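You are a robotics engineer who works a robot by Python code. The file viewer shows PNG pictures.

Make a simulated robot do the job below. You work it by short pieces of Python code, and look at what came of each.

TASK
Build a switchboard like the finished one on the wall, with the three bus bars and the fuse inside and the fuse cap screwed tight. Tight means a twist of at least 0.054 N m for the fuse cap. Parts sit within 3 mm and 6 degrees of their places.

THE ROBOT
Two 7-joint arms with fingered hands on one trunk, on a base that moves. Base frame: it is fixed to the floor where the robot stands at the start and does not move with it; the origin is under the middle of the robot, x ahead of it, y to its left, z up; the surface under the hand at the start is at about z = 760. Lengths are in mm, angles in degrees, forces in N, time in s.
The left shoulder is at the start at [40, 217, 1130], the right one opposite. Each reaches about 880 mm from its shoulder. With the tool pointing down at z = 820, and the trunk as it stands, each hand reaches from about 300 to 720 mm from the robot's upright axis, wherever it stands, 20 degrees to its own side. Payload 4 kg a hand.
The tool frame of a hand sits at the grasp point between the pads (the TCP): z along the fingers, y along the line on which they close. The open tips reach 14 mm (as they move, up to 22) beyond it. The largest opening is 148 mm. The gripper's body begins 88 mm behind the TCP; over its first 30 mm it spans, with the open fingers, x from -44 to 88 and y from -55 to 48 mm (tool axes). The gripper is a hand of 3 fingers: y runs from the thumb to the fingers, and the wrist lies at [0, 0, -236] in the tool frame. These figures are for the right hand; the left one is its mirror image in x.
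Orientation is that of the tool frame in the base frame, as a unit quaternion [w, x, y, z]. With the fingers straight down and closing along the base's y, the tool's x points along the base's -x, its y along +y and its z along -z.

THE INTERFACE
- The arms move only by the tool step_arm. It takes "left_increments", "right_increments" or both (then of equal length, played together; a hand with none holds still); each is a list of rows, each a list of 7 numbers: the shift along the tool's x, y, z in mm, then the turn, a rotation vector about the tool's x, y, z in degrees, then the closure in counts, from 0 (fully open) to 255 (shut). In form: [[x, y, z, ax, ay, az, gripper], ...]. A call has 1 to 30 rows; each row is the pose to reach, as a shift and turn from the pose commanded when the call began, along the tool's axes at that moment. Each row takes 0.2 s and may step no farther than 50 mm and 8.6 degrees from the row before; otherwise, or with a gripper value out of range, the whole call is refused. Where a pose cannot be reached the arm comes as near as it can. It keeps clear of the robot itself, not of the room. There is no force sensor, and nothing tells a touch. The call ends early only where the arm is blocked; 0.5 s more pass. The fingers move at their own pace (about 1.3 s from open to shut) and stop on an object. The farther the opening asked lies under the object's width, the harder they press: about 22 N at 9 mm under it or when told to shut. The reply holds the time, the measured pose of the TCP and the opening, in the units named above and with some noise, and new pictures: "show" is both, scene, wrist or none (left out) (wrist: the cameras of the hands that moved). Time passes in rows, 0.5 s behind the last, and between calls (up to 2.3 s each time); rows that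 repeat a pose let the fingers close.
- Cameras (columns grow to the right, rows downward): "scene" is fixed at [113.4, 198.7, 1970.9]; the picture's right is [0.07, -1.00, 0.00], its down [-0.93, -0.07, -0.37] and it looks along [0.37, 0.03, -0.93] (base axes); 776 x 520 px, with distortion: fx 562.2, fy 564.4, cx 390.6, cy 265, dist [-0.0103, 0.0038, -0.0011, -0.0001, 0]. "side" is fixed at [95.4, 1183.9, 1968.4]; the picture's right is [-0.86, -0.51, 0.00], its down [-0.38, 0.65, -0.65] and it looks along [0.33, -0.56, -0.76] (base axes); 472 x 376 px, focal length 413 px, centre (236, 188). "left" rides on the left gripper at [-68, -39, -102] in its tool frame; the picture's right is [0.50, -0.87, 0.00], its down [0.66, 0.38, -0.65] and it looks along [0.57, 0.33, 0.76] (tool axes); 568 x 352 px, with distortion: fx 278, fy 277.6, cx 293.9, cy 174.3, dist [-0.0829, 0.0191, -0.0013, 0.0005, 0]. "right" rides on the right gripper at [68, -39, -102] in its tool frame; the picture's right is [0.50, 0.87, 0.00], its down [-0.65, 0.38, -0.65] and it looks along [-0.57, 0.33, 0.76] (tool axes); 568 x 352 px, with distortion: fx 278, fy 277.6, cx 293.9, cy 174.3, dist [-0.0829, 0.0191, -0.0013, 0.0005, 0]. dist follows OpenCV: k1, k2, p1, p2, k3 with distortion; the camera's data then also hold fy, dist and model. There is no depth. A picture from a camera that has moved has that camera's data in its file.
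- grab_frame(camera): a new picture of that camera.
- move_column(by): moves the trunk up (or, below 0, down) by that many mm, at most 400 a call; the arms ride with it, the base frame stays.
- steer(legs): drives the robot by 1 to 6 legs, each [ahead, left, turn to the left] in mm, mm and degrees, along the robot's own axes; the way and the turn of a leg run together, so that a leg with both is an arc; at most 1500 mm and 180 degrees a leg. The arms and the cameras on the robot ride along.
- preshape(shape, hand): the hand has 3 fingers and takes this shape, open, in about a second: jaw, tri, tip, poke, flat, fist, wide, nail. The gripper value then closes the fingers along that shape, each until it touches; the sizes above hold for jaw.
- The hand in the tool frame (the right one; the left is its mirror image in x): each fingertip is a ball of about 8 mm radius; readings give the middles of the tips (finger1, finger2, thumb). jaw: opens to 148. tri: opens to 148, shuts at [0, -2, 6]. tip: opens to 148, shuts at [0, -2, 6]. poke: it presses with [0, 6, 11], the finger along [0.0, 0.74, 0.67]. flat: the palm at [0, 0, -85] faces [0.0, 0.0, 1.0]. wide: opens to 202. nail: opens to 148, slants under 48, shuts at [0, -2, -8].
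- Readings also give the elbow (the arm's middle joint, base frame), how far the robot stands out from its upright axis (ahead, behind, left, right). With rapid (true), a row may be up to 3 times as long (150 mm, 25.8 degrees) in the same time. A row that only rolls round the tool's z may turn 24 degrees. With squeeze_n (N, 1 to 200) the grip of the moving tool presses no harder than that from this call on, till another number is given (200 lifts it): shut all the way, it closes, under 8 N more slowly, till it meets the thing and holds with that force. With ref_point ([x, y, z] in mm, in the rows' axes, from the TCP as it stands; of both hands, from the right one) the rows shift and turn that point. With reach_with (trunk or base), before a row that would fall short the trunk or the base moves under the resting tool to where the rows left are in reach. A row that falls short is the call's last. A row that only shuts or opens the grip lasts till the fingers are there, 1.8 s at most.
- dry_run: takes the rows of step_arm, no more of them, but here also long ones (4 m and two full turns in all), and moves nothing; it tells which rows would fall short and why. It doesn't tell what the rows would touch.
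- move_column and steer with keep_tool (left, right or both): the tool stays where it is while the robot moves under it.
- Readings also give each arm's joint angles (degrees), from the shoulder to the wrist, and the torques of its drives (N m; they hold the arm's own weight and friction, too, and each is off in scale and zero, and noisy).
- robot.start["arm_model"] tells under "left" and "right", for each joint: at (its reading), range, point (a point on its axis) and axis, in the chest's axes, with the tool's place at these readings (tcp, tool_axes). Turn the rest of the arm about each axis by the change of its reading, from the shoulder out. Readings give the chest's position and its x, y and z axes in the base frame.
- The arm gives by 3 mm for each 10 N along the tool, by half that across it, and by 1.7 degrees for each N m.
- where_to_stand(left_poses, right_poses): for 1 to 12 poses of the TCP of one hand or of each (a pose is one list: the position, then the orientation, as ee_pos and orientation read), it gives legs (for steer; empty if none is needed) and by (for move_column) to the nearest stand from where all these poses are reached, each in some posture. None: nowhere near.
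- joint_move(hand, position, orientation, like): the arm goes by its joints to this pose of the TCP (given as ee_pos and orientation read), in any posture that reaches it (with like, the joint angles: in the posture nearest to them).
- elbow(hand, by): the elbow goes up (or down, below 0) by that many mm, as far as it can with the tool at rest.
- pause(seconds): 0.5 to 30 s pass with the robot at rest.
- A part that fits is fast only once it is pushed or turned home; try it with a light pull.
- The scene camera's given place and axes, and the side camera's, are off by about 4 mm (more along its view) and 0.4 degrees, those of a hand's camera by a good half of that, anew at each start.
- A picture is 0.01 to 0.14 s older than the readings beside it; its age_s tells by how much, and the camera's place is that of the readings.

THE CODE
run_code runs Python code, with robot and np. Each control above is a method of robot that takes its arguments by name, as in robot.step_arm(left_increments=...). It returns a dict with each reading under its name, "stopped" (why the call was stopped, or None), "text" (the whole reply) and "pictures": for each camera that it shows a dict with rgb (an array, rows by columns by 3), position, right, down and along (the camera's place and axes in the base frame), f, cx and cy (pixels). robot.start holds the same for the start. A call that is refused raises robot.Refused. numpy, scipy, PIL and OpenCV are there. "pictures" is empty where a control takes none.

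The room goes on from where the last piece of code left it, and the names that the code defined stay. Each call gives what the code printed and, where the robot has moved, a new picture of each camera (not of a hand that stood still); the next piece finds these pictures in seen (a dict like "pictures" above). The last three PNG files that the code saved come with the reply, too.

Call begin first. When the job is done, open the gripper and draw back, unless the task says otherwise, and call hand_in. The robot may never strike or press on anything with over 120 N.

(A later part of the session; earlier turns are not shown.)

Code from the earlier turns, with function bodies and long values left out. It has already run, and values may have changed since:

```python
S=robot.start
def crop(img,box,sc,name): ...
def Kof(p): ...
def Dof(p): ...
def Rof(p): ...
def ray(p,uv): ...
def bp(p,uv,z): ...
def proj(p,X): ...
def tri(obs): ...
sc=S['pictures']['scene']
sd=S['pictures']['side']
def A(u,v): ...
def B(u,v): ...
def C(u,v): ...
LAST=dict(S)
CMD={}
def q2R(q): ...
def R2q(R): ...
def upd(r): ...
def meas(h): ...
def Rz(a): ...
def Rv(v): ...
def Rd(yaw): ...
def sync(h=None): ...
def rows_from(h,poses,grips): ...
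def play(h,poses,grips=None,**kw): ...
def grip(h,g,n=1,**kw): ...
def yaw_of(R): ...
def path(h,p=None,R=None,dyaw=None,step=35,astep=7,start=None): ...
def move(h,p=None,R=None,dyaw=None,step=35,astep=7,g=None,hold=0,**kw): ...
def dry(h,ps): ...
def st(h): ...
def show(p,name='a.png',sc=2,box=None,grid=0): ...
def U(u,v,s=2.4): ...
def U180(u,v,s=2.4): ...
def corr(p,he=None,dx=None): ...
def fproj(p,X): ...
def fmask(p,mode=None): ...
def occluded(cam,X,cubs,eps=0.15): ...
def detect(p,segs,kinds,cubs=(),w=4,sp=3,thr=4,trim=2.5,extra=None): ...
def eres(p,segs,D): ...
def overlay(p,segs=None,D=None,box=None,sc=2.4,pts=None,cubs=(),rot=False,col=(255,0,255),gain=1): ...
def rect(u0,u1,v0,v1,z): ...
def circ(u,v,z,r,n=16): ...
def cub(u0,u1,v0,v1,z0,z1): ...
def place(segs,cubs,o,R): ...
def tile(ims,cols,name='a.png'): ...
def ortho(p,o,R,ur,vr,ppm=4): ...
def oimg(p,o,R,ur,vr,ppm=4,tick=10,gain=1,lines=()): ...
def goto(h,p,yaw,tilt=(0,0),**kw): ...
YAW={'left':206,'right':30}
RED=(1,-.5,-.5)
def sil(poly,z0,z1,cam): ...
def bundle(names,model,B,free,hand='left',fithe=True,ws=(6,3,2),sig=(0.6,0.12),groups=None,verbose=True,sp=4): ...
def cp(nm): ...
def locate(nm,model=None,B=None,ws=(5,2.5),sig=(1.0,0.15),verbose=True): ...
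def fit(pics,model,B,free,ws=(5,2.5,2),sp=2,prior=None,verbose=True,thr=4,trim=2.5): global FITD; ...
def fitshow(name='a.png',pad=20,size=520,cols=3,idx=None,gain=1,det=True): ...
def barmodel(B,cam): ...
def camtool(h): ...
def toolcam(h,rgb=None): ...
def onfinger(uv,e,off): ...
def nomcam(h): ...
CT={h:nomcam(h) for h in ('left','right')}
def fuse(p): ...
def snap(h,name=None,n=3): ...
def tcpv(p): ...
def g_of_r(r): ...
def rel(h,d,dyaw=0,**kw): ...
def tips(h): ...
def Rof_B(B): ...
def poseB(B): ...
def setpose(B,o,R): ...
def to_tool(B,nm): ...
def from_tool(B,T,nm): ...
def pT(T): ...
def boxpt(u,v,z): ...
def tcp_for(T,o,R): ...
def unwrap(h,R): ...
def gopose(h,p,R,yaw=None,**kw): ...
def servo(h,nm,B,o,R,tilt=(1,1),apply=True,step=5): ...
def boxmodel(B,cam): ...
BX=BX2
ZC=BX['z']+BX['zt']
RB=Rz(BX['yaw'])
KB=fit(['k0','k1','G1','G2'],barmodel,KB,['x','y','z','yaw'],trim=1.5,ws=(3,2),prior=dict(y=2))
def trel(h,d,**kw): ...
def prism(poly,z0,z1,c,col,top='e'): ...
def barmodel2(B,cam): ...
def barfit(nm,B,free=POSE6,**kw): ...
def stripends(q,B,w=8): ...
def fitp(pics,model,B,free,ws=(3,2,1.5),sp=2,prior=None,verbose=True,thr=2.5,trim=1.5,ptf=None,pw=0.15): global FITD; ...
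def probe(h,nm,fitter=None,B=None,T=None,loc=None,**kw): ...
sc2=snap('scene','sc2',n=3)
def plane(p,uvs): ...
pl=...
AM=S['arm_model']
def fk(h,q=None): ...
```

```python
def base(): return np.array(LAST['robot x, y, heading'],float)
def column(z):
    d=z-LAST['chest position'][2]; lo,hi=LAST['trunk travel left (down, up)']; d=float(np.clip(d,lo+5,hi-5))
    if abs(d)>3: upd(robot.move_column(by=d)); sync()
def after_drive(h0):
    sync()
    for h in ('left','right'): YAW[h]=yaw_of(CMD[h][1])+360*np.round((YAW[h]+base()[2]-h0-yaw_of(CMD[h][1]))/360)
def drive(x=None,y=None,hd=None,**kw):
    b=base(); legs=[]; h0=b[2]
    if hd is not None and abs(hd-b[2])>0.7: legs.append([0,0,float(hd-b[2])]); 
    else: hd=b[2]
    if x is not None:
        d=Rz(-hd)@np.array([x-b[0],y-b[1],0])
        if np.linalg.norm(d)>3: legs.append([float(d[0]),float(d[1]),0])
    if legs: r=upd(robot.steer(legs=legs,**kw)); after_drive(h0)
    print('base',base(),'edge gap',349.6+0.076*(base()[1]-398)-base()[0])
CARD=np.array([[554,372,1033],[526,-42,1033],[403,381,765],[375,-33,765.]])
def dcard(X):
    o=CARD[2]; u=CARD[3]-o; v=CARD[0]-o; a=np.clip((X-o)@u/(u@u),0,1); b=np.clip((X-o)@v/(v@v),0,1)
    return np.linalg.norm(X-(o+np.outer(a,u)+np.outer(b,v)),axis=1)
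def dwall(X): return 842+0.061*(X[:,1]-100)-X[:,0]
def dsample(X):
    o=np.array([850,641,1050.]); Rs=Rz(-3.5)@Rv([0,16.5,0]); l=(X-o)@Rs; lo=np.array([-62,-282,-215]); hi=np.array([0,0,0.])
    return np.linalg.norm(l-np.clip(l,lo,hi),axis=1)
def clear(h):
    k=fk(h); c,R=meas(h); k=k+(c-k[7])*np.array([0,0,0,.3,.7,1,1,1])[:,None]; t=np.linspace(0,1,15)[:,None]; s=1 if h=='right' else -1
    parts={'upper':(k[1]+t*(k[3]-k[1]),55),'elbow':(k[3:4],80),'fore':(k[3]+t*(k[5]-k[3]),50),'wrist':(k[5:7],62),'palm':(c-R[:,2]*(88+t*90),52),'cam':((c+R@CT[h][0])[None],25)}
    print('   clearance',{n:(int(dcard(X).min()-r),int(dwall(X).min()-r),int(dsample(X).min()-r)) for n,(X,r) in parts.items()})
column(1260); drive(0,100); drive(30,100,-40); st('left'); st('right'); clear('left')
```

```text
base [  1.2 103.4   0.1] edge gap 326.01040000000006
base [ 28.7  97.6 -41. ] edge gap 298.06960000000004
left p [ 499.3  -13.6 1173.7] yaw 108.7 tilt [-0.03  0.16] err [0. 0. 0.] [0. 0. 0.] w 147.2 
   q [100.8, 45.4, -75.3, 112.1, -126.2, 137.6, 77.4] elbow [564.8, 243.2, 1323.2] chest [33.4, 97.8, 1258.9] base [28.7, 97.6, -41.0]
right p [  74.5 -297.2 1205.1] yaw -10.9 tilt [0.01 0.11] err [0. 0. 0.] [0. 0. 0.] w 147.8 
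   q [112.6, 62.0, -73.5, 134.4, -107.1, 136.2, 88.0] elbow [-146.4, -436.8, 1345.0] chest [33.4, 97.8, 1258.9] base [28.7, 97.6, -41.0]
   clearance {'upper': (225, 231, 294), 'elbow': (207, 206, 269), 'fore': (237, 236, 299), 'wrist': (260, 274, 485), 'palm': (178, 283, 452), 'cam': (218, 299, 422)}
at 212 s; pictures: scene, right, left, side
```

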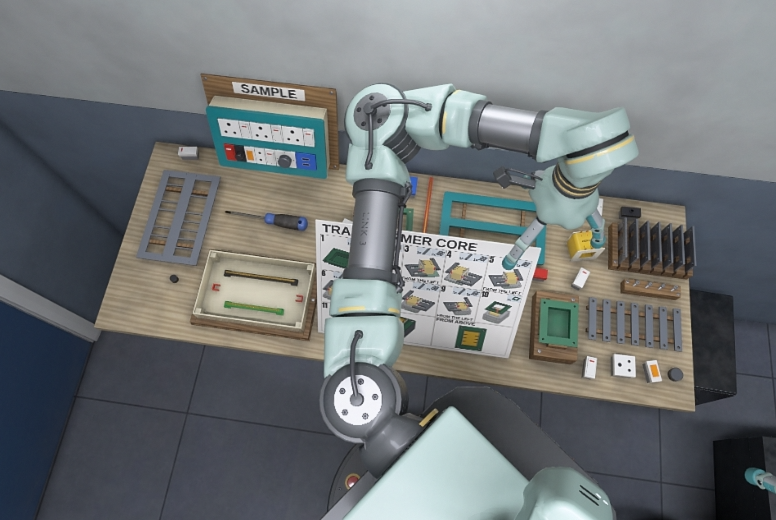

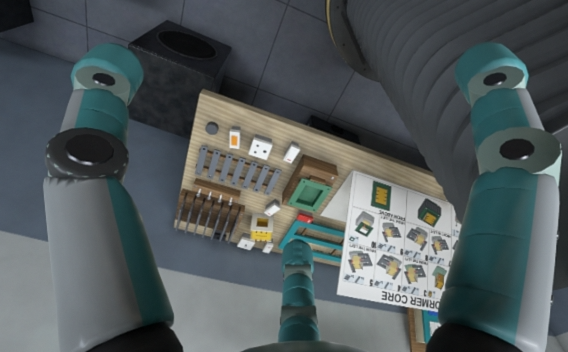

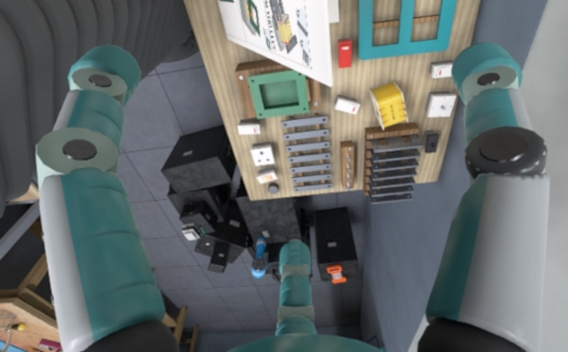

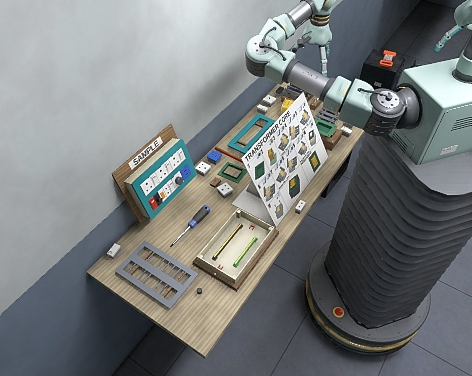

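```python
goto('left',[690,165,1130],176); st('left'); clear('left')
goto('left',[690,165,1000],176); st('left'); clear('left'); snap('left','r0')
goto('left',[690,165,900],176); st('left'); clear('left'); snap('left','r1')
tile([show('r0',None,1.7),show('r1',None,1.7)],2)
```

```text
left p [ 692.2  165.  1131.9] yaw 176.0 tilt [-0.   -0.11] err [2.2 0.  1.9] [-0.11  0.   -0.01] w 147.2 
   q [96.4, 69.1, -78.5, 89.5, -139.4, 136.7, 96.2] elbow [534.9, 392.5, 1281.7] chest [34.6, 100.3, 1259.2] base [28.7, 97.6, -41.0]
   clearance {'upper': (196, 266, 265), 'elbow': (171, 241, 240), 'fore': (201, 104, 259), 'wrist': (255, 92, 263), 'palm': (188, 101, 210), 'cam': (192, 196, 244)}
left p [691.7 165.1 999.3] yaw 176.0 tilt [-0.12 -0.11] err [ 1.7  0.1 -0.7] [-0.11  0.12 -0.01] w 147.2 
   q [73.6, 70.6, -71.8, 92.9, -132.6, 113.2, 110.9] elbow [529.9, 396.3, 1226.4] chest [34.7, 100.3, 1259.2] base [28.7, 97.6, -41.0]
   clearance {'upper': (141, 273, 235), 'elbow': (116, 248, 210), 'fore': (144, 105, 192), 'wrist': (148, 93, 179), 'palm': (108, 101, 162), 'cam': (82, 197, 190)}
left p [689.5 164.3 902. ] yaw 176.0 tilt [ 0. -0.] err [-0.5 -0.7  2. ] [ 0.   -0.   -0.01] w 147.2 
   q [60.0, 67.9, -70.4, 88.9, -130.5, 97.5, 117.0] elbow [525.8, 392.1, 1186.8] chest [34.5, 100.2, 1259.2] base [28.7, 97.6, -41.0]
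   clearance {'upper': (101, 276, 218), 'elbow': (76, 251, 193), 'fore': (90, 106, 153), 'wrist': (94, 94, 154), 'palm': (97, 104, 156), 'cam': (61, 199, 175)}
at 218 s; pictures: scene, left, side, a.png
```

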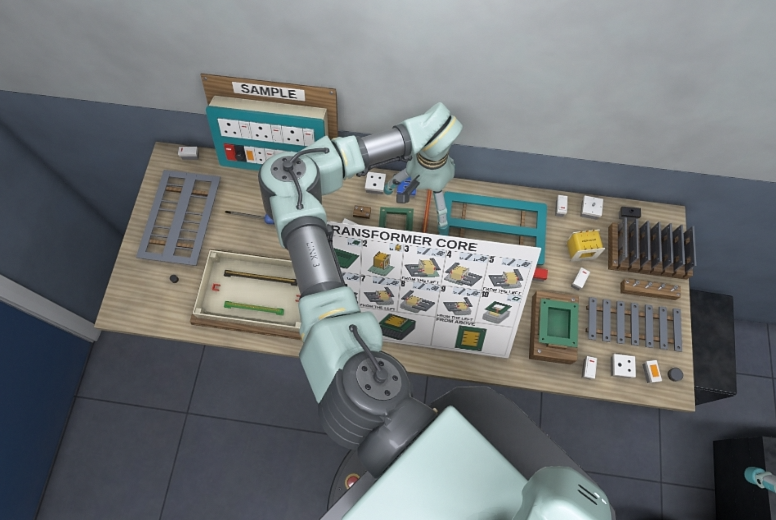

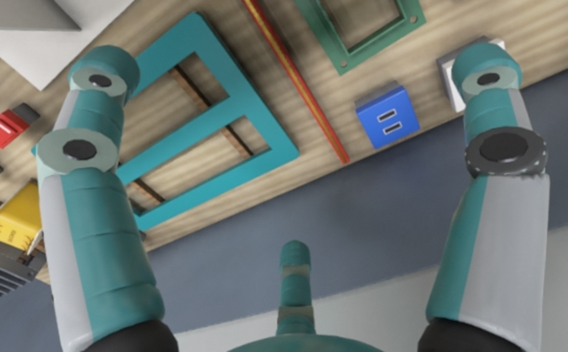

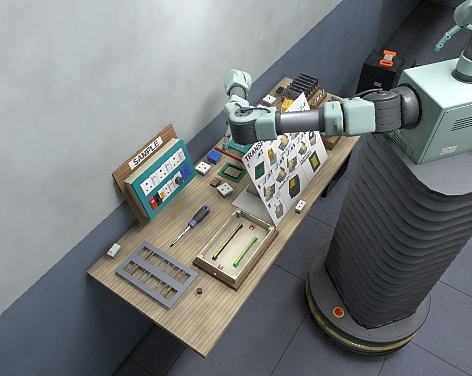

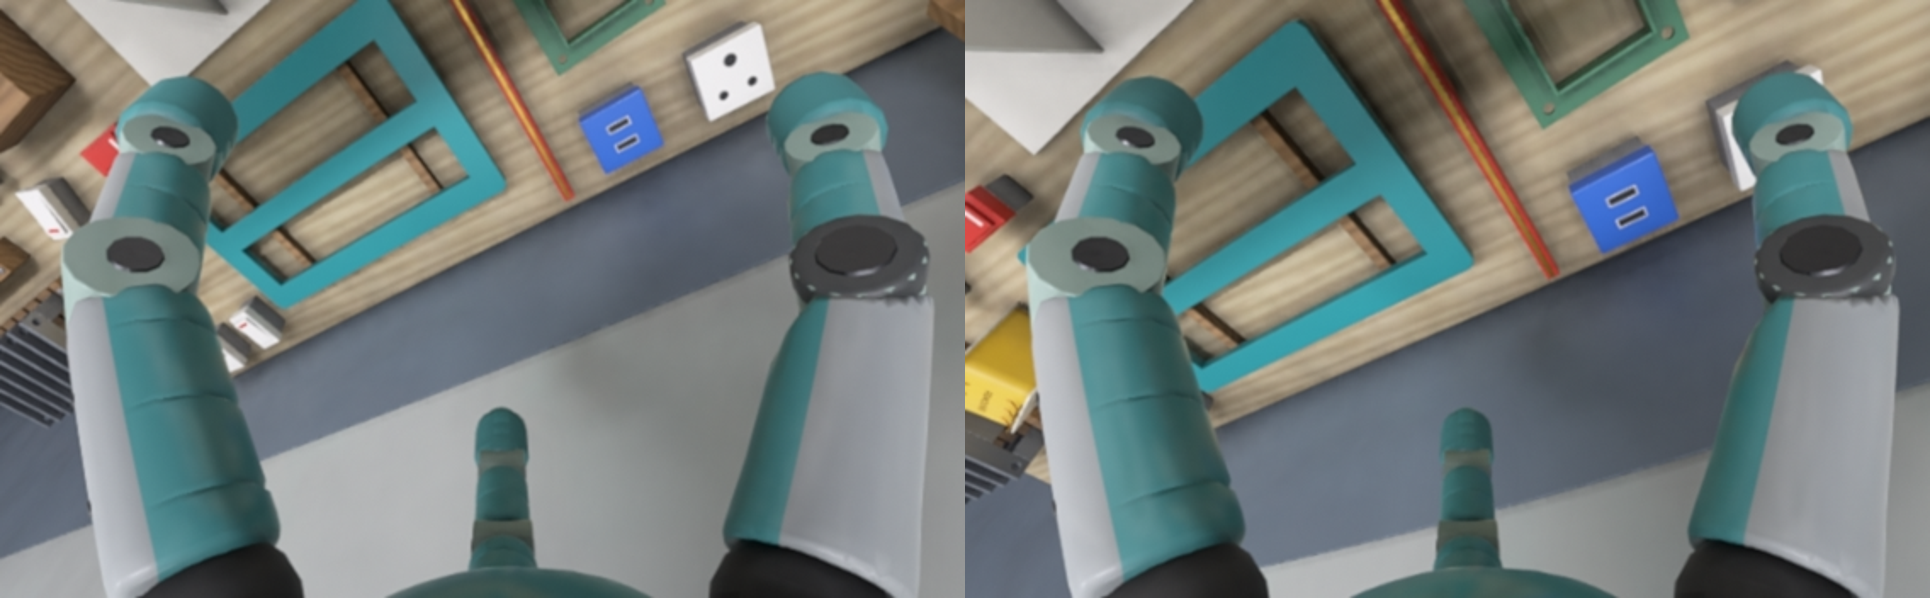

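```python
e1=bp(cp('r1'),(345.5,160.5),776); e2=bp(cp('r1'),(251,5),776); print(e1,e2)
d=(e1-e2)/np.linalg.norm(e1-e2); c=e1-d*97.1
RBar=dict(KB,x=c[0],y=c[1],z=763.3,yaw=np.degrees(np.arctan2(d[1],d[0])),L=199.3,col=RED,scol=(0,1,0),ecol=(0,1,0),rx=0,ry=0)
RBar=barfit(['r0','r1'],RBar,['x','y','yaw'])
r=upd(robot.elbow(hand='left',by=70)); st('left'); clear('left')
Rg=Rd(RBar['yaw']+180); tg=np.array([RBar['x'],RBar['y'],0])+Rg[:,1]*3.5
gopose('left',[tg[0]-45,tg[1],860],Rg,g=g_of_r(23)); st('left'); clear('left'); snap('left','r2')
gopose('left',[tg[0],tg[1],815],Rg,step=15); st('left'); clear('left'); snap('left','r3')
RBar=barfit(['r1','r2','r3'],RBar,['x','y','yaw','L'])
fitshow(size=450)
```

```text
[801.02 153.97 776.  ] [634.87 163.92 776.  ]
fit n [330, 462] med [1.01, 0.43] x=711.26(0.15) y=158.61(0.03) yaw=-3.37(0.03) pts [-0.66  0.6 ]
left p [691.  164.9 900.3] yaw 176.0 tilt [ 0. -0.] err [ 1.  -0.1  0.3] [ 0.   -0.   -0.01] w 147.2 
   q [93.2, 66.8, -118.1, 88.8, -109.6, 76.3, 126.6] elbow [543.4, 373.2, 1259.9] chest [34.3, 99.8, 1261.0] base [28.7, 97.6, -41.0]
   clearance {'upper': (168, 260, 242), 'elbow': (143, 235, 217), 'fore': (122, 105, 162), 'wrist': (95, 93, 152), 'palm': (98, 102, 155), 'cam': (63, 198, 173)}
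left p [666.2 154.3 860.7] yaw 176.4 tilt [-0.11  0.  ] err [ 0.14 -0.82  0.7 ] [ 0.    0.11 -0.18] w 98.9 
   q [87.2, 65.4, -117.5, 91.6, -111.8, 70.5, 135.0] elbow [544.3, 364.6, 1239.7] chest [34.3, 99.8, 1261.1] base [28.7, 97.6, -41.0]
   clearance {'upper': (150, 257, 229), 'elbow': (125, 232, 204), 'fore': (85, 129, 165), 'wrist': (64, 117, 168), 'palm': (74, 126, 170), 'cam': (60, 222, 190)}
left p [710.8 153.2 815.1] yaw 176.4 tilt [-0.23  0.01] err [-0.26 -1.92  0.1 ] [ 0.01  0.23 -0.18] w 29.9 
   q [79.1, 58.8, -114.8, 73.7, -103.3, 65.2, 124.3] elbow [551.2, 329.8, 1209.0] chest [34.7, 99.5, 1261.1] base [28.7, 97.6, -41.0]
   clearance {'upper': (120, 246, 207), 'elbow': (95, 221, 182), 'fore': (80, 84, 142), 'wrist': (110, 72, 152), 'palm': (124, 81, 161), 'cam': (121, 177, 162)}
fit n [426, 479, 593] med [0.82, 0.4, 0.23] x=706.45(0.07) y=159.39(0.01) yaw=-3.54(0.02) L=200.34(0.13) pts [-2.6  -0.01  1.23  1.11]
at 224 s; pictures: scene, left, side, a.png
```

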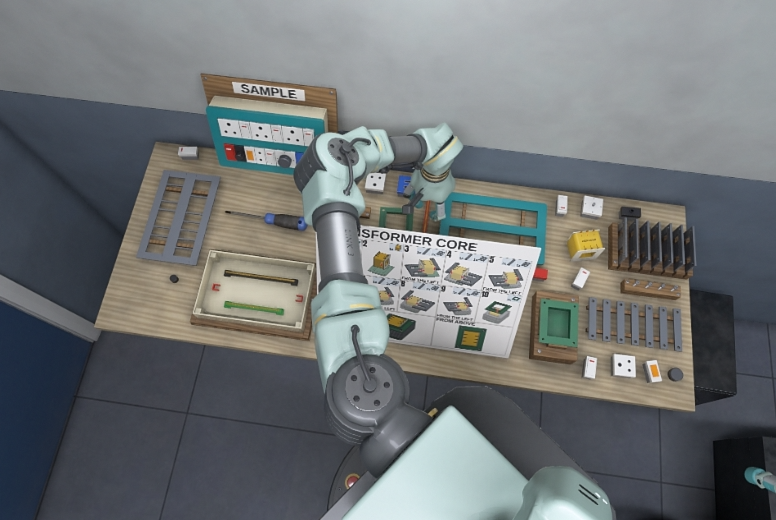

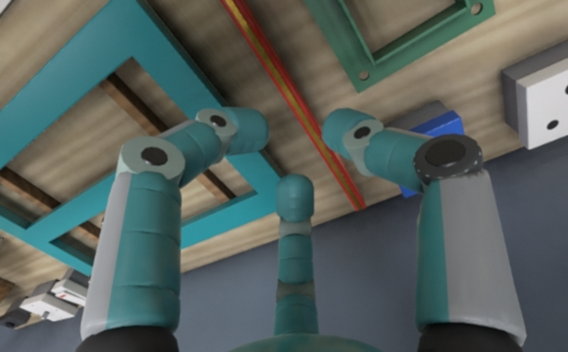

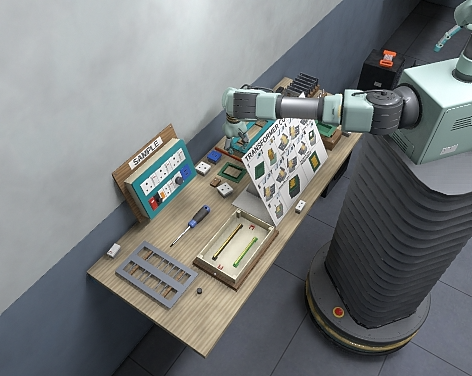

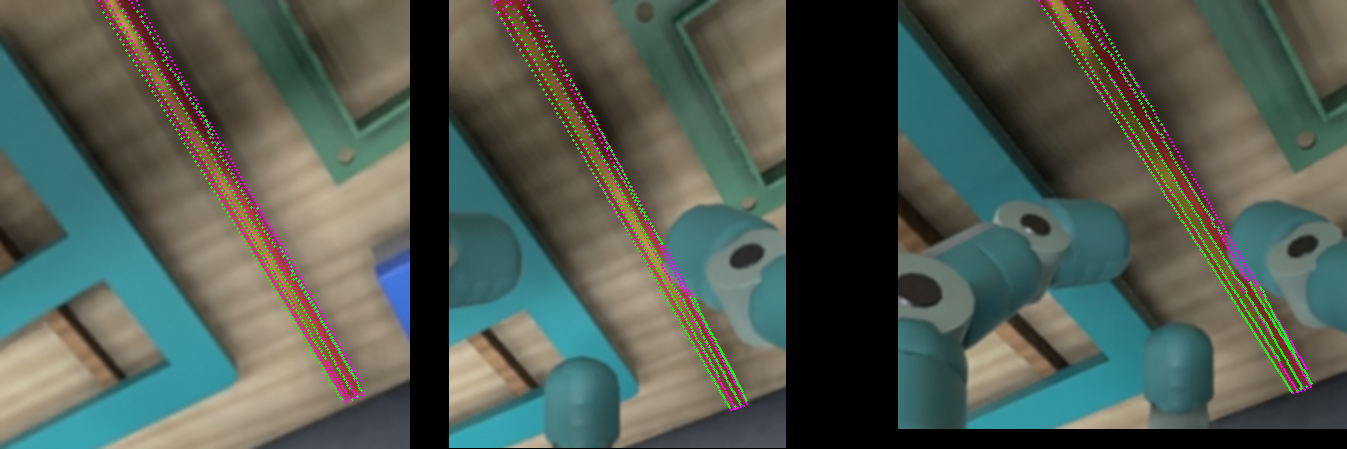

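```python
barfit('r2',RBar,['x','y','yaw','L']); RBar['L']=199.3
def center(h,nm,B,want,z=None,dyaw=0,step=6):
    """shift so that thing B (seen in nm) lies at tool xy = want; and go to height z of the TCP"""
    T=to_tool(B,nm); c,R=tcpv(nm); d=R@np.array([T[0][0]-want[0],T[0][1]-want[1],0]); d[2]=0 if z is None else z-c[2]
    print('   center shift',d); return rel(h,d,dyaw=dyaw,step=step)
b=barfit('r3',RBar,['x','y','yaw']); pT(to_tool(b,'r3')); center('left','r3',b,(0,-3.7),793); snap('left','r4')
b=barfit('r4',b,['x','y','yaw']); pT(to_tool(b,'r4')); center('left','r4',b,(0,-3.7),777.3,step=5); clear('left'); snap('left','r5')
b=barfit('r5',b,['x','y','yaw']); T=to_tool(b,'r5'); pT(T)
grip('left',255,2,squeeze_n=6); tips('left'); grip('left',255,3,squeeze_n=20); tips('left'); snap('left','r6')
b6=barfit('r6',b,['x','y','yaw','rx']); T6=to_tool(b6,'r6'); pT(T6)
rel('left',[0,0,24],step=6); snap('left','r7')
b7=barfit('r7',from_tool(b6,T6,'r7'),prior=dict(x=.3,z=.3,ry=1,rx=2)); T7=to_tool(b7,'r7'); pT(T7)
tile([show(n,None,2,(160,0,430,280)) for n in ('r5','r6','r7')],3)
```

```text
fit n [491] med [0.33] x=705.03(8.93) y=159.76(0.54) yaw=-3.46(0.03) L=199.82(17.89) pts [0.03]
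fit n [597] med [0.23] x=705.79(0.15) y=159.43(0.02) yaw=-3.48(0.02) pts [0.06]
   in tool: o [-5.72 -4.9  52.05] rot [   0.01   -0.12 -179.91]
   center shift [ -5.63   1.56 -22.34]
fit n [747] med [0.19] x=705.84(0.15) y=160.35(0.02) yaw=-3.53(0.02) pts [0.07]
   in tool: o [-1.07 -4.26 28.73] rot [  -0.03   -0.14 -179.95]
   center shift [ -1.03   0.62 -14.72]
   clearance {'upper': (101, 246, 200), 'elbow': (76, 221, 175), 'fore': (58, 90, 141), 'wrist': (104, 78, 149), 'palm': (130, 87, 158), 'cam': (134, 183, 158)}
fit n [828] med [0.23] x=705.40(0.15) y=160.37(0.01) yaw=-3.54(0.01) pts [-0.03]
   in tool: o [-0.49 -3.43 14.38] rot [  -0.02   -0.14 -179.98]
  w 9.3 tips [[-7.2, 6.4, 4.8], [6.9, 6.1, 5.1], [0.3, -14.1, 5.6]] r [ 9.63  9.21 14.1 ] tcp-cmd [ 0.71 -0.9   0.26]
  w 8.1 tips [[-5.5, 6.1, 3.6], [6.2, 5.6, 4.7], [0.0, -13.2, 6.3]] r [ 8.21  8.35 13.2 ] tcp-cmd [ 0.81 -1.    0.26]
fit n [702] med [0.26] x=707.40(0.16) y=161.19(0.03) yaw=-3.31(0.01) rx=-2.61(0.15) pts [0.07]
   in tool: o [ 1.46 -4.38 14.23] rot [  -2.64   -0.15 -179.75]
fit n [719] med [0.28] x=707.12(0.29) y=161.79(0.07) z=787.12(0.21) yaw=-4.47(0.05) rx=-2.27(0.16) ry=4.26(0.16) pts [0.25]
   in tool: o [ 0.64 -4.79 14.74] rot [ -2.27   4.14 179.06]
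at 233 s; pictures: scene, left, side, a.png
```

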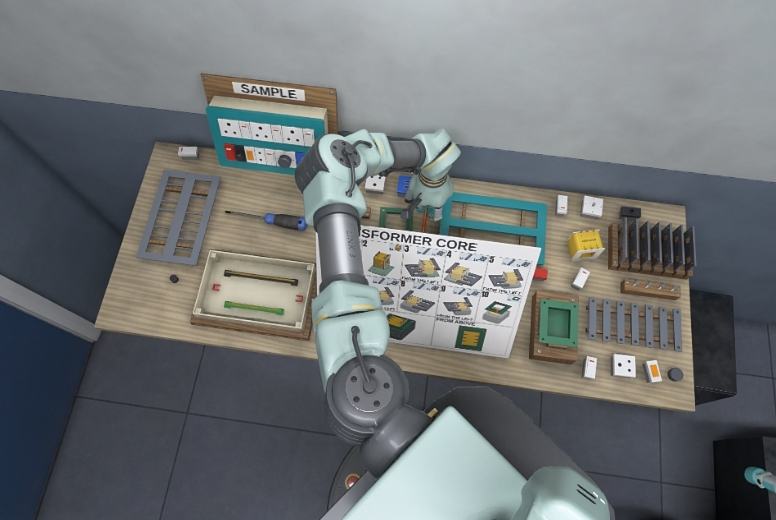

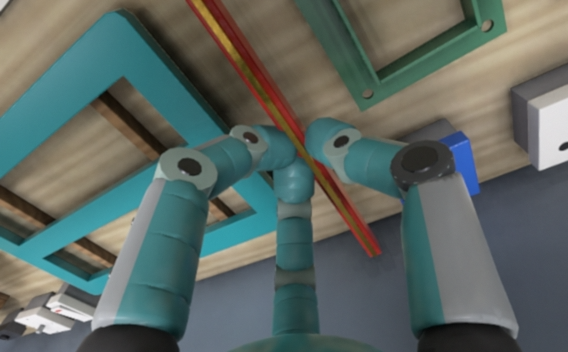

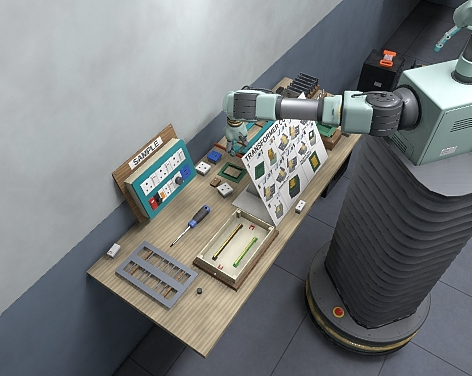

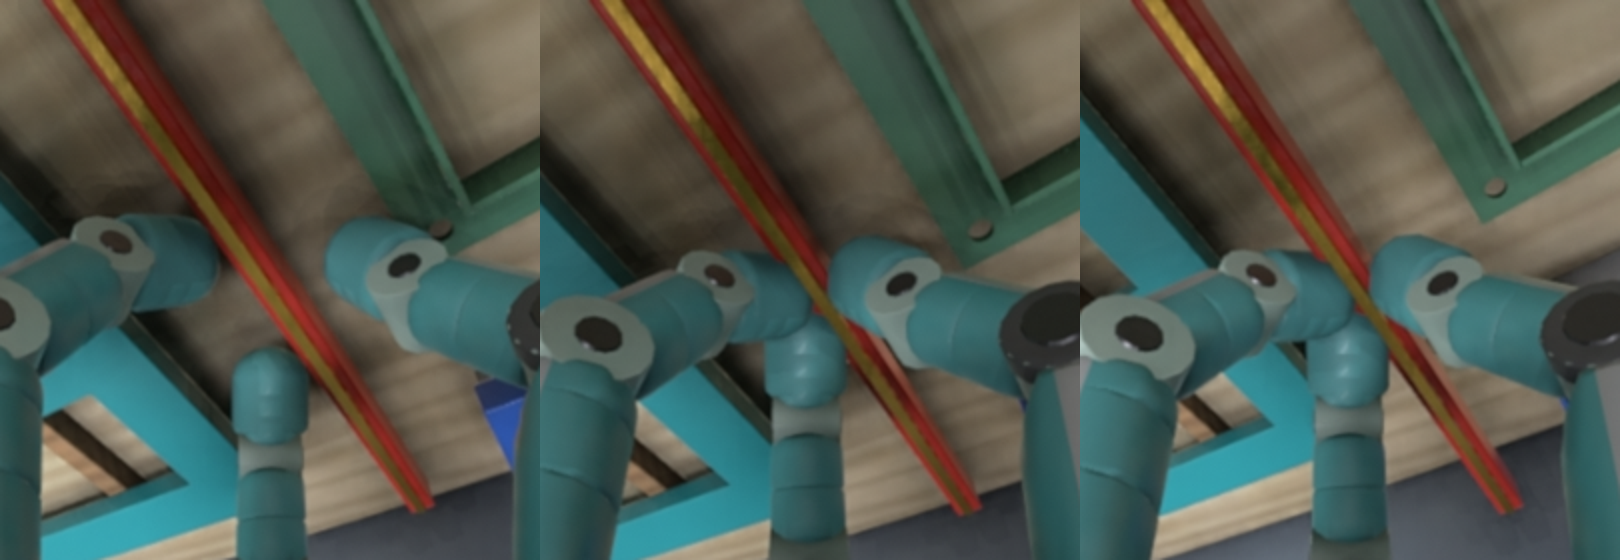

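```python
b=barfit('r5',dict(b,ecol=RED),['x','y','yaw']); pT(to_tool(b,'r5'))
b6=barfit('r6',b,['x','y','yaw','rx']); T6=to_tool(b6,'r6'); pT(T6)
b7=barfit('r7',from_tool(b6,T6,'r7'),prior=dict(x=.1,z=.1,ry=1,rx=2)); T7=to_tool(b7,'r7'); pT(T7)
rel('left',[0,0,100],step=20); goto('left',[690,170,1000],176,step=25); goto('left',[690,190,1110],176,step=25); clear('left')
goto('left',[520,540,1110],86.6,step=25,astep=5); st('left'); clear('left')
goto('left',[485,535,900],86.6,step=25); st('left'); clear('left'); snap('left','r8'); locate('r8')
b8=barfit('r8',from_tool(b6,T6,'r8'),prior=dict(x=.1,y=.1,z=.1,ry=1,rx=2)); pT(to_tool(b8,'r8'))
tile([show(n,None,2,(160,0,430,280)) for n in ('r6','r8')],3)
```

```text
fit n [832] med [0.23] x=704.68(0.16) y=160.42(0.01) yaw=-3.54(0.01) pts [0.09]
   in tool: o [-1.22 -3.43 14.39] rot [  -0.02   -0.14 -179.98]
fit n [702] med [0.25] x=707.24(0.16) y=161.20(0.03) yaw=-3.31(0.01) rx=-2.60(0.15) pts [0.08]
   in tool: o [ 1.3  -4.38 14.23] rot [  -2.62   -0.15 -179.75]
fit n [727] med [0.2] x=707.75(0.10) y=161.94(0.04) z=787.79(0.09) yaw=-3.35(0.03) rx=-2.15(0.14) ry=0.40(0.09) pts [0.08]
   in tool: o [ 1.27 -4.98 14.08] rot [  -2.15    0.28 -179.75]
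   clearance {'upper': (243, 289, 313), 'elbow': (222, 264, 288), 'fore': (249, 107, 272), 'wrist': (235, 95, 231), 'palm': (170, 104, 179), 'cam': (171, 199, 217)}
left p [ 521.7  539.8 1109.9] yaw 86.8 tilt [-0.16  0.  ] err [ 1.7 -0.2 -0.1] [0.   0.16 0.16] w 8.7 
   q [86.6, 127.4, -74.8, 105.1, -129.6, 126.7, -28.8] elbow [254.8, 601.3, 1289.2] chest [32.0, 102.1, 1268.4] base [28.7, 97.6, -41.0]
   clearance {'upper': (357, 565, 523), 'elbow': (377, 540, 498), 'fore': (306, 297, 332), 'wrist': (247, 285, 282), 'palm': (185, 294, 240), 'cam': (269, 282, 239)}
left p [485.5 534.7 900.9] yaw 86.7 tilt [-0.15  0.33] err [ 0.5 -0.3  0.9] [0.33 0.15 0.08] w 8.7 
   q [108.7, 134.9, -116.1, 108.9, -137.4, 99.5, -15.0] elbow [220.5, 598.0, 1181.3] chest [31.8, 101.2, 1269.9] base [28.7, 97.6, -41.0]
   clearance {'upper': (344, 595, 525), 'elbow': (350, 577, 500), 'fore': (154, 333, 255), 'wrist': (120, 321, 227), 'palm': (112, 330, 211), 'cam': (202, 318, 204)}
locate r8 139 med 0.04 dx [-0.29 -0.98  0.23 -0.08 -0.    0.03] sd [0.26 0.4  0.16]
fit n [734] med [0.22] x=489.83(0.04) y=531.74(0.10) z=886.81(0.09) yaw=-93.44(0.03) rx=-2.20(0.14) ry=0.11(0.09) pts [0.12]
   in tool: o [ 1.29 -4.09 14.09] rot [ -2.09  -0.12 179.88]
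at 244 s; pictures: scene, left, side, a.png
```

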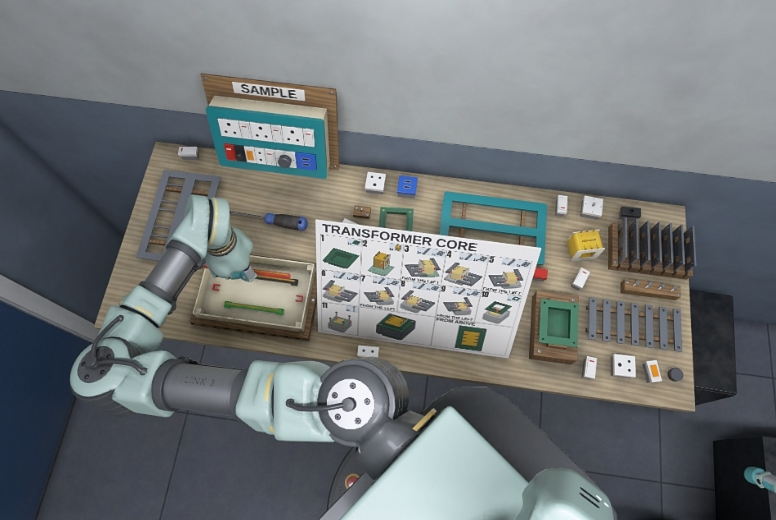

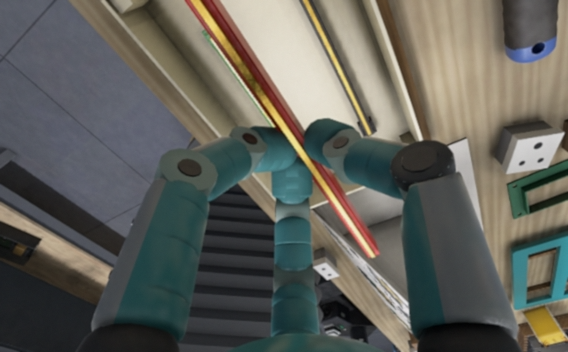

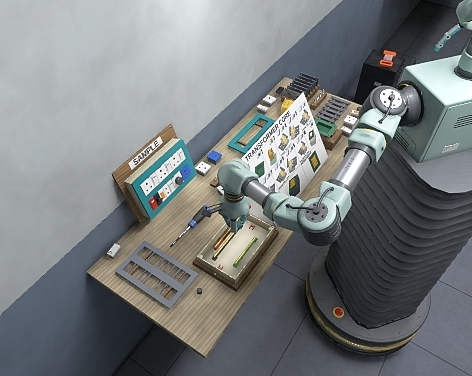

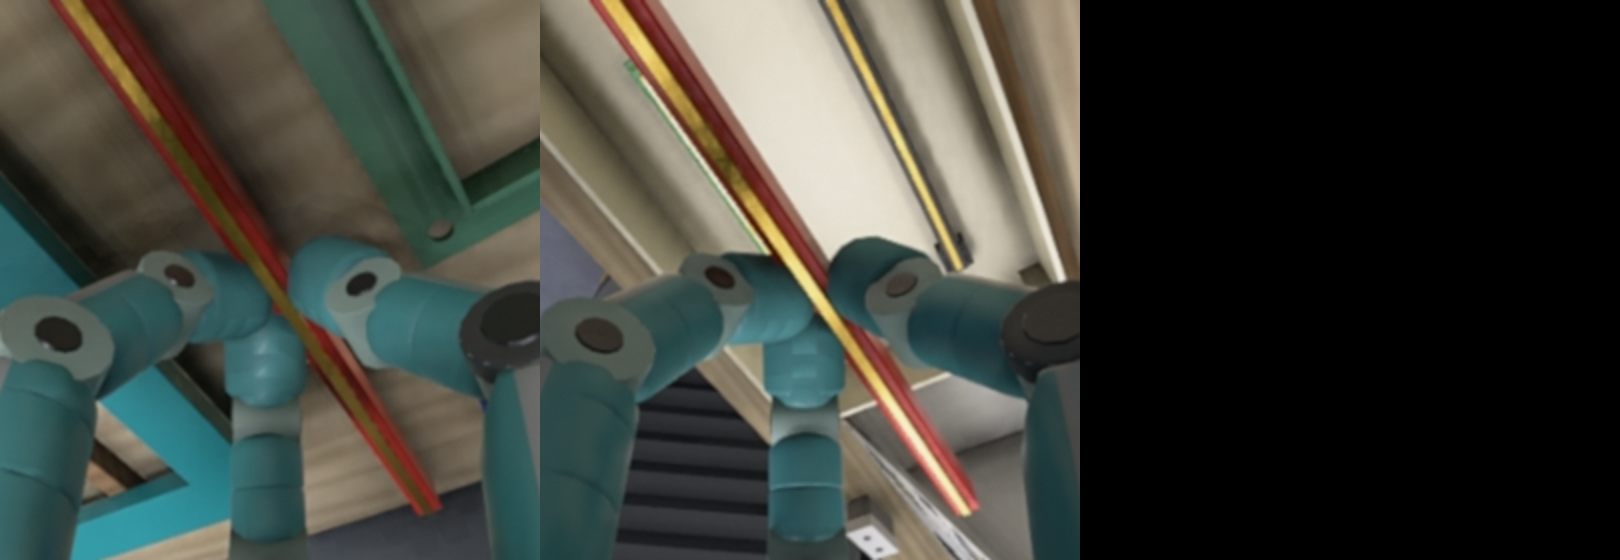

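```python
TR=to_tool(b8,'r8'); TR=(np.array([0.6,TR[0][1],TR[0][2]]),TR[1]); pri=dict(x=.1,y=.1,z=.1,ry=1,rx=2)
pt,Rt=tcp_for(TR,boxpt(0,0,ZC+8),RB); Rt=Rd(yaw_of(Rt))
gopose('left',[pt[0],pt[1],840],Rt); gopose('left',pt,Rt,step=12); st('left')
for i in range(2):
    nm='r9%d'%i; snap('left',nm); locate(nm); b=barfit(nm,from_tool(b8,TR,nm),prior=pri); pT(to_tool(b,nm))
    servo('left',nm,b,boxpt(0,0,ZC+3),RB,tilt=(0.5,0.5))
b,T=probe('left','r10',barfit,b8,TR,prior=pri)
q=cp('r10'); s,k,c=boxmodel(BX,q['position']); tile([overlay(q,np.r_[s,barmodel2(b,q['position'])[0]],None,(100,0,470,280),2.4),show('r10',None,8,(335,205,405,275))],2)
```

```text
left p [478.6 528.  797.9] yaw 86.7 tilt [-0.16  0.17] err [ 2.04 -0.48 -0.71] [ 0.17  0.16 -0.06] w 8.7 
   q [115.6, 134.1, -135.5, 100.6, -137.2, 81.4, -7.5] elbow [228.8, 583.7, 1146.0] chest [32.0, 102.2, 1269.7] base [28.7, 97.6, -41.0]
locate r90 246 med 0.05 dx [-0.88 -0.8   0.06 -0.06 -0.01  0.04] sd [0.06 0.07 0.06]
fit n [722] med [0.24] x=481.73(0.04) y=526.60(0.10) z=784.22(0.09) yaw=-93.42(0.03) rx=-1.90(0.15) ry=0.07(0.09) pts [0.07]
   in tool: o [ 0.61 -4.22 14.05] rot [ -1.77  -0.16 179.86]
   servo: err (box axes) [1.01 0.67 4.55] rot to go [ 1.9  -0.07  0.03]
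locate r91 251 med 0.04 dx [-0.53 -1.25 -0.12 -0.07  0.    0.05] sd [0.06 0.06 0.05]
fit n [724] med [0.21] x=480.82(0.03) y=527.69(0.10) z=780.03(0.09) yaw=-93.41(0.03) rx=-0.63(0.15) ry=-0.32(0.09) pts [0.07]
   in tool: o [ 0.61 -4.27 14.07] rot [ -1.52  -0.18 179.89]
   servo: err (box axes) [-0.03 -0.3   0.36] rot to go [0.63 0.32 0.02]
r10 tcp(box) [ -0.41  -4.63 793.68] vis-cmd [1.1  0.65 0.07] w 8.7
     thing(box) [  0.21  -0.02 779.74] yaw -0.00 rx -0.11 ry -0.32 in tool [ 0.61 -4.27 14.05] med 0.20 n 721
at 249 s; pictures: scene, left, side, a.png
```

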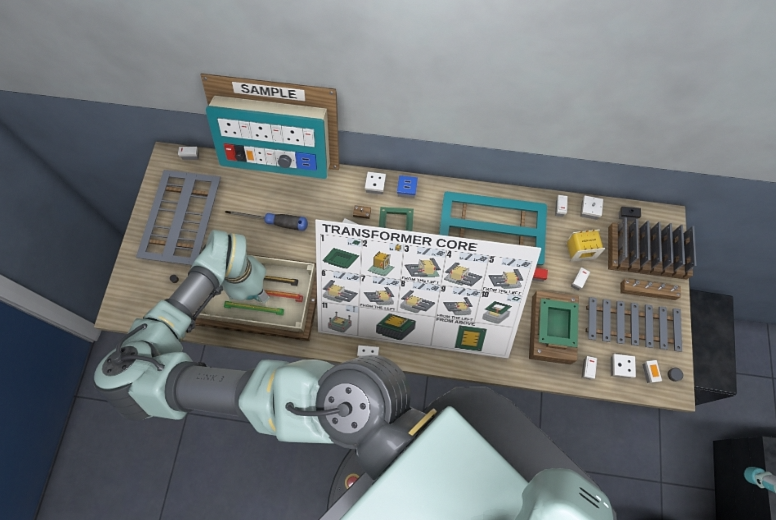

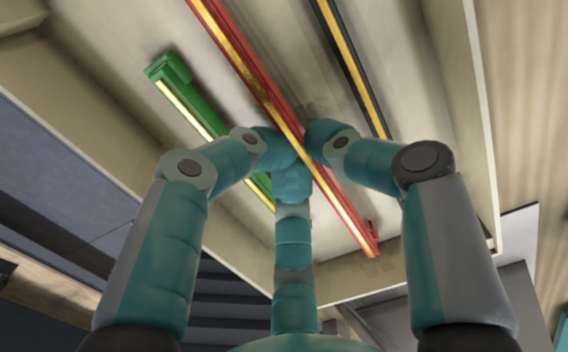

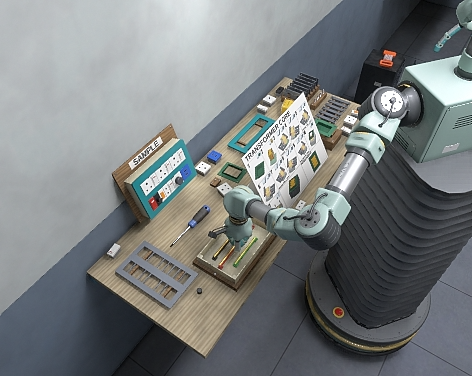

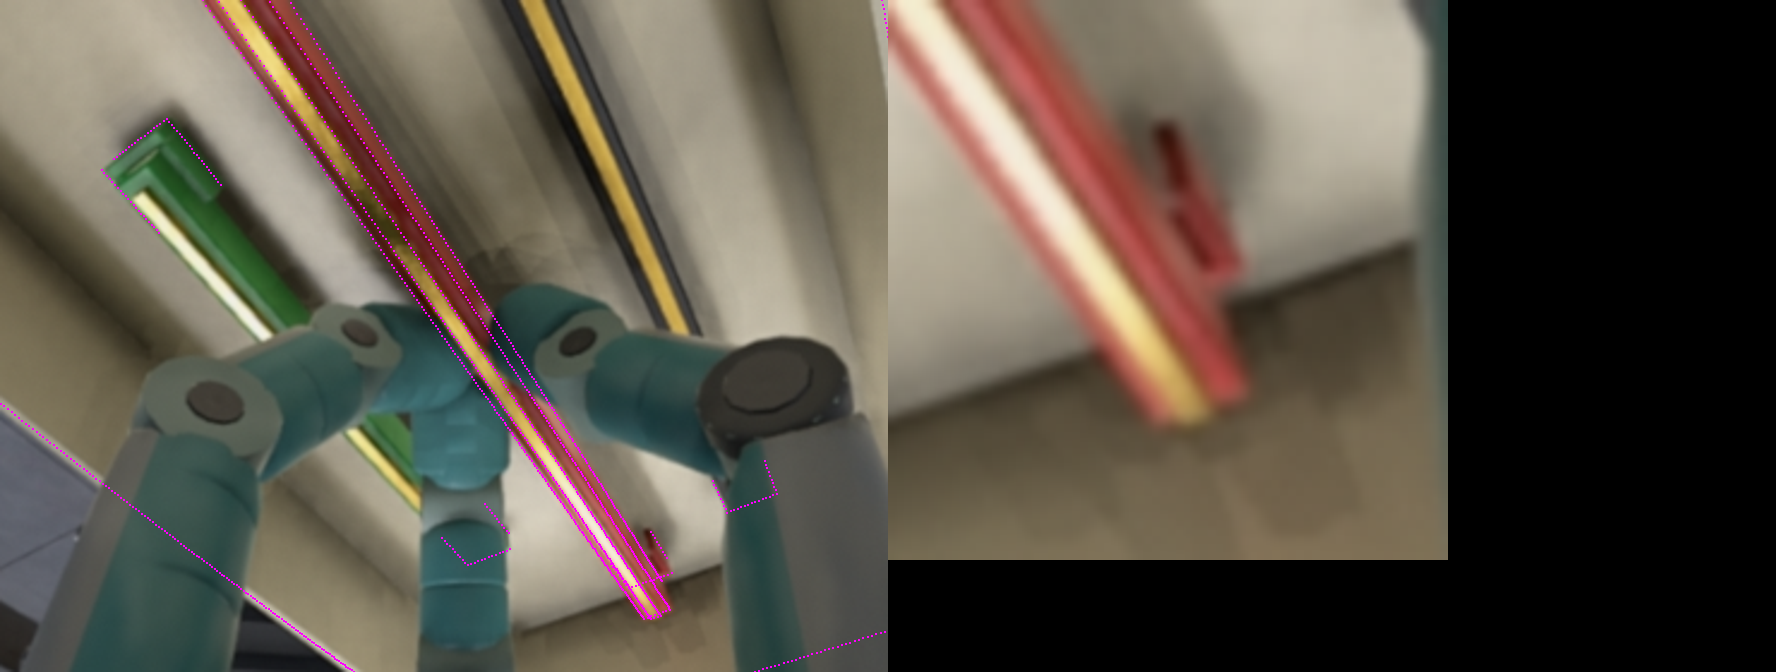

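```python
for i,dz in enumerate([3,2,2,2]):
    rel('left',[0,0,-dz],step=1.5); b,T=probe('left','r11%d'%i,barfit,b8,TR,prior=pri)
    if abs(b['ry'])>1.5: break
tile([show('r11%d'%j,None,6,(335,205,405,275)) for j in range(i+1)],4)
```

```text
r110 tcp(box) [ -0.75  -5.   791.54] vis-cmd [0.77 0.28 0.93] w 8.7
     thing(box) [ -0.13  -0.36 777.62] yaw -0.13 rx -0.05 ry 1.24 in tool [ 0.62 -4.3  14.02] med 0.20 n 730
r111 tcp(box) [ -1.43  -5.35 789.37] vis-cmd [ 0.08 -0.07  0.75] w 8.7
     thing(box) [ -0.82  -0.72 775.47] yaw -0.10 rx -0.10 ry 2.66 in tool [ 0.62 -4.29 14.  ] med 0.20 n 731
at 252 s; pictures: scene, left, side, a.png
```

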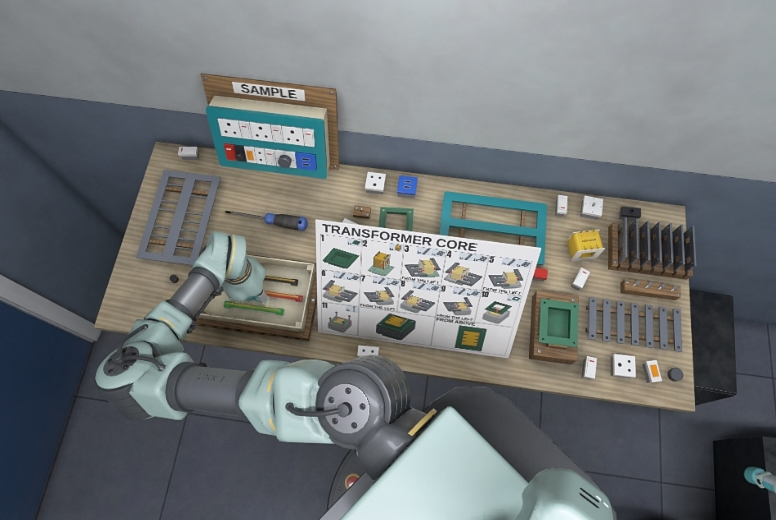

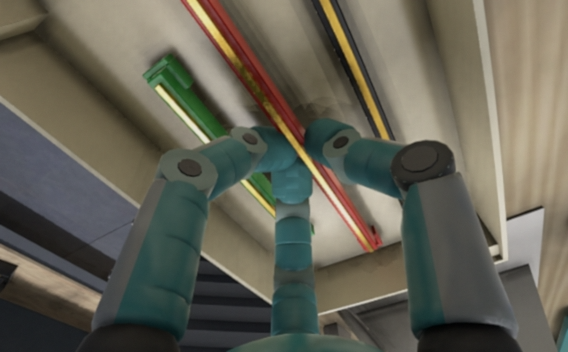

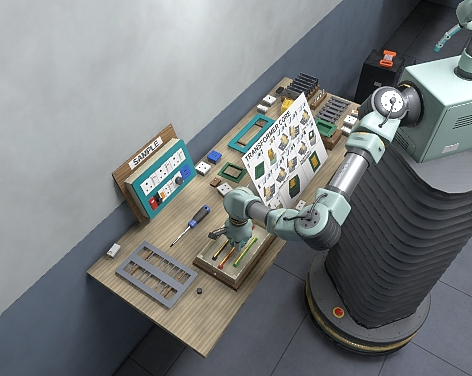

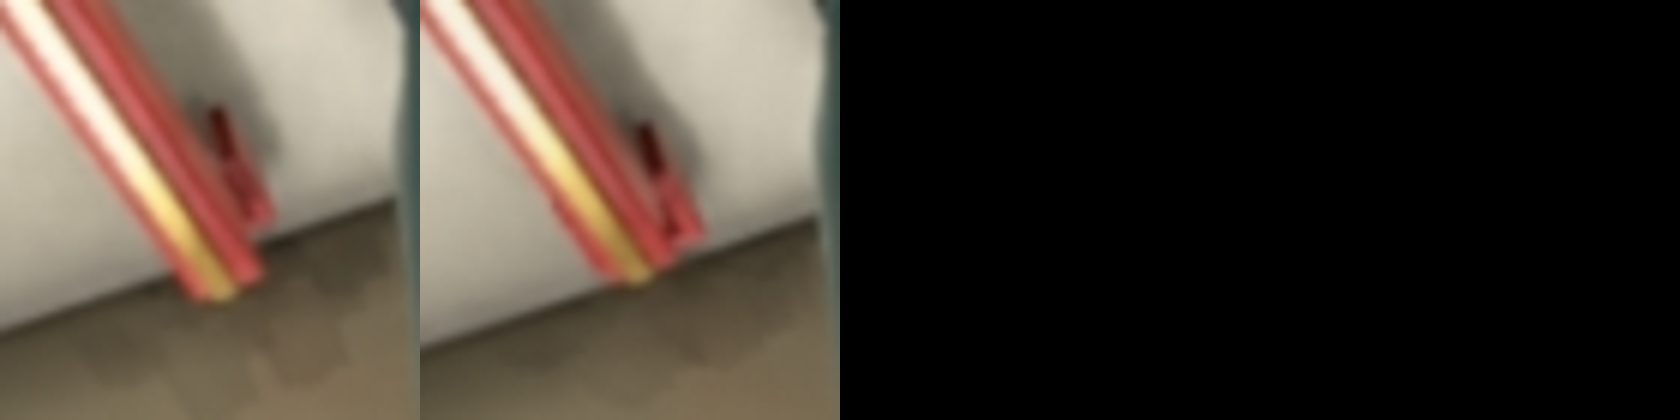

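```python
rel('left',RB@np.array([2.5,0.5,0]),step=0.8); b,T=probe('left','r120',barfit,b8,TR,prior=dict(pri,ry=3))
rel('left',[0,0,-2],step=1); b,T=probe('left','r121',barfit,b,T,prior=dict(pri,ry=3))
snap('side','sd3'); tile([show('r12%d'%j,None,6,(335,205,405,275)) for j in range(2)]+[show('sd3',None,6,(195,215,265,285))],3)
```

```text
r120 tcp(box) [  1.08  -4.9  788.87] vis-cmd [ 0.09 -0.12  0.26] w 8.7
     thing(box) [  1.71  -0.33 774.97] yaw -0.09 rx -0.31 ry 1.04 in tool [ 0.63 -4.26 13.99] med 0.20 n 729
r121 tcp(box) [  1.36  -4.22 787.06] vis-cmd [0.37 0.56 0.45] w 8.7
     thing(box) [  2.01   0.36 773.29] yaw -0.25 rx -0.31 ry 0.85 in tool [ 0.65 -4.25 13.88] med 0.18 n 737
at 255 s; pictures: scene, side, a.png
```

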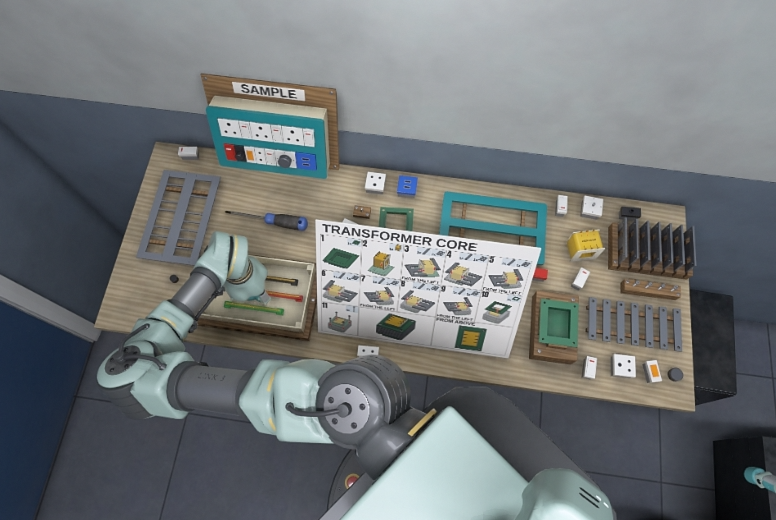

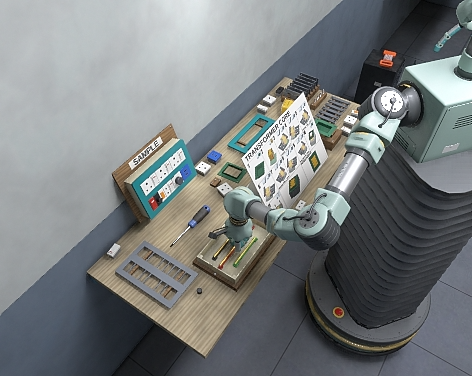

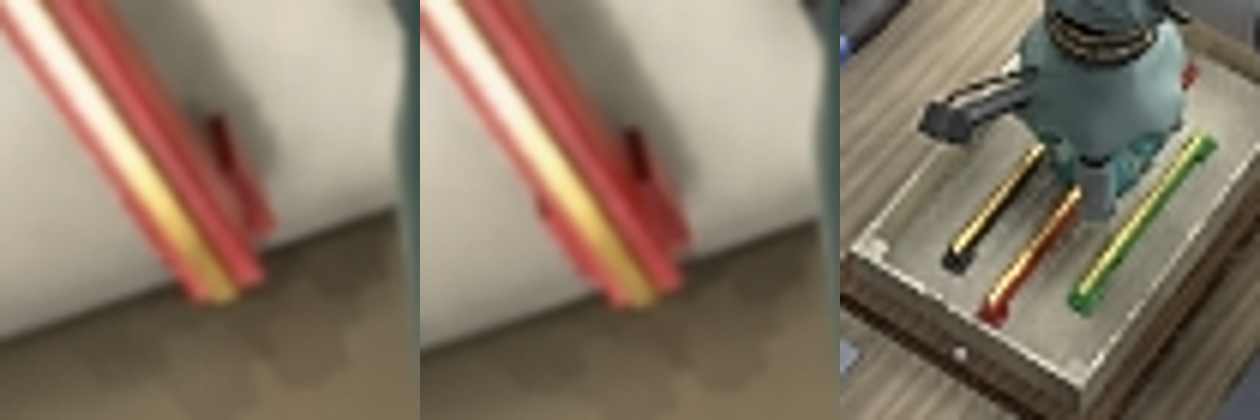

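```python
for i,dz in enumerate([-2.5,-2,-1.5,4.5,2.5]):
    rel('left',[0,0,dz],step=1.5); probe('left','r13%d'%i)
tile([show('r13%d'%j,None,5,(335,205,405,275)) for j in range(5)],5)
```

```text
r130 tcp(box) [  1.16  -4.64 785.19] vis-cmd [0.18 0.13 1.08] w 8.8
r131 tcp(box) [  1.19  -4.64 784.82] vis-cmd [0.21 0.14 2.71] w 8.8
r132 tcp(box) [  1.22  -4.44 784.62] vis-cmd [0.23 0.34 4.01] w 8.8
r133 tcp(box) [  1.1   -4.55 785.3 ] vis-cmd [0.12 0.22 0.19] w 8.7
r134 tcp(box) [  1.06  -4.42 785.28] vis-cmd [ 0.07  0.35 -2.33] w 8.7
at 261 s; pictures: scene, side, a.png
```

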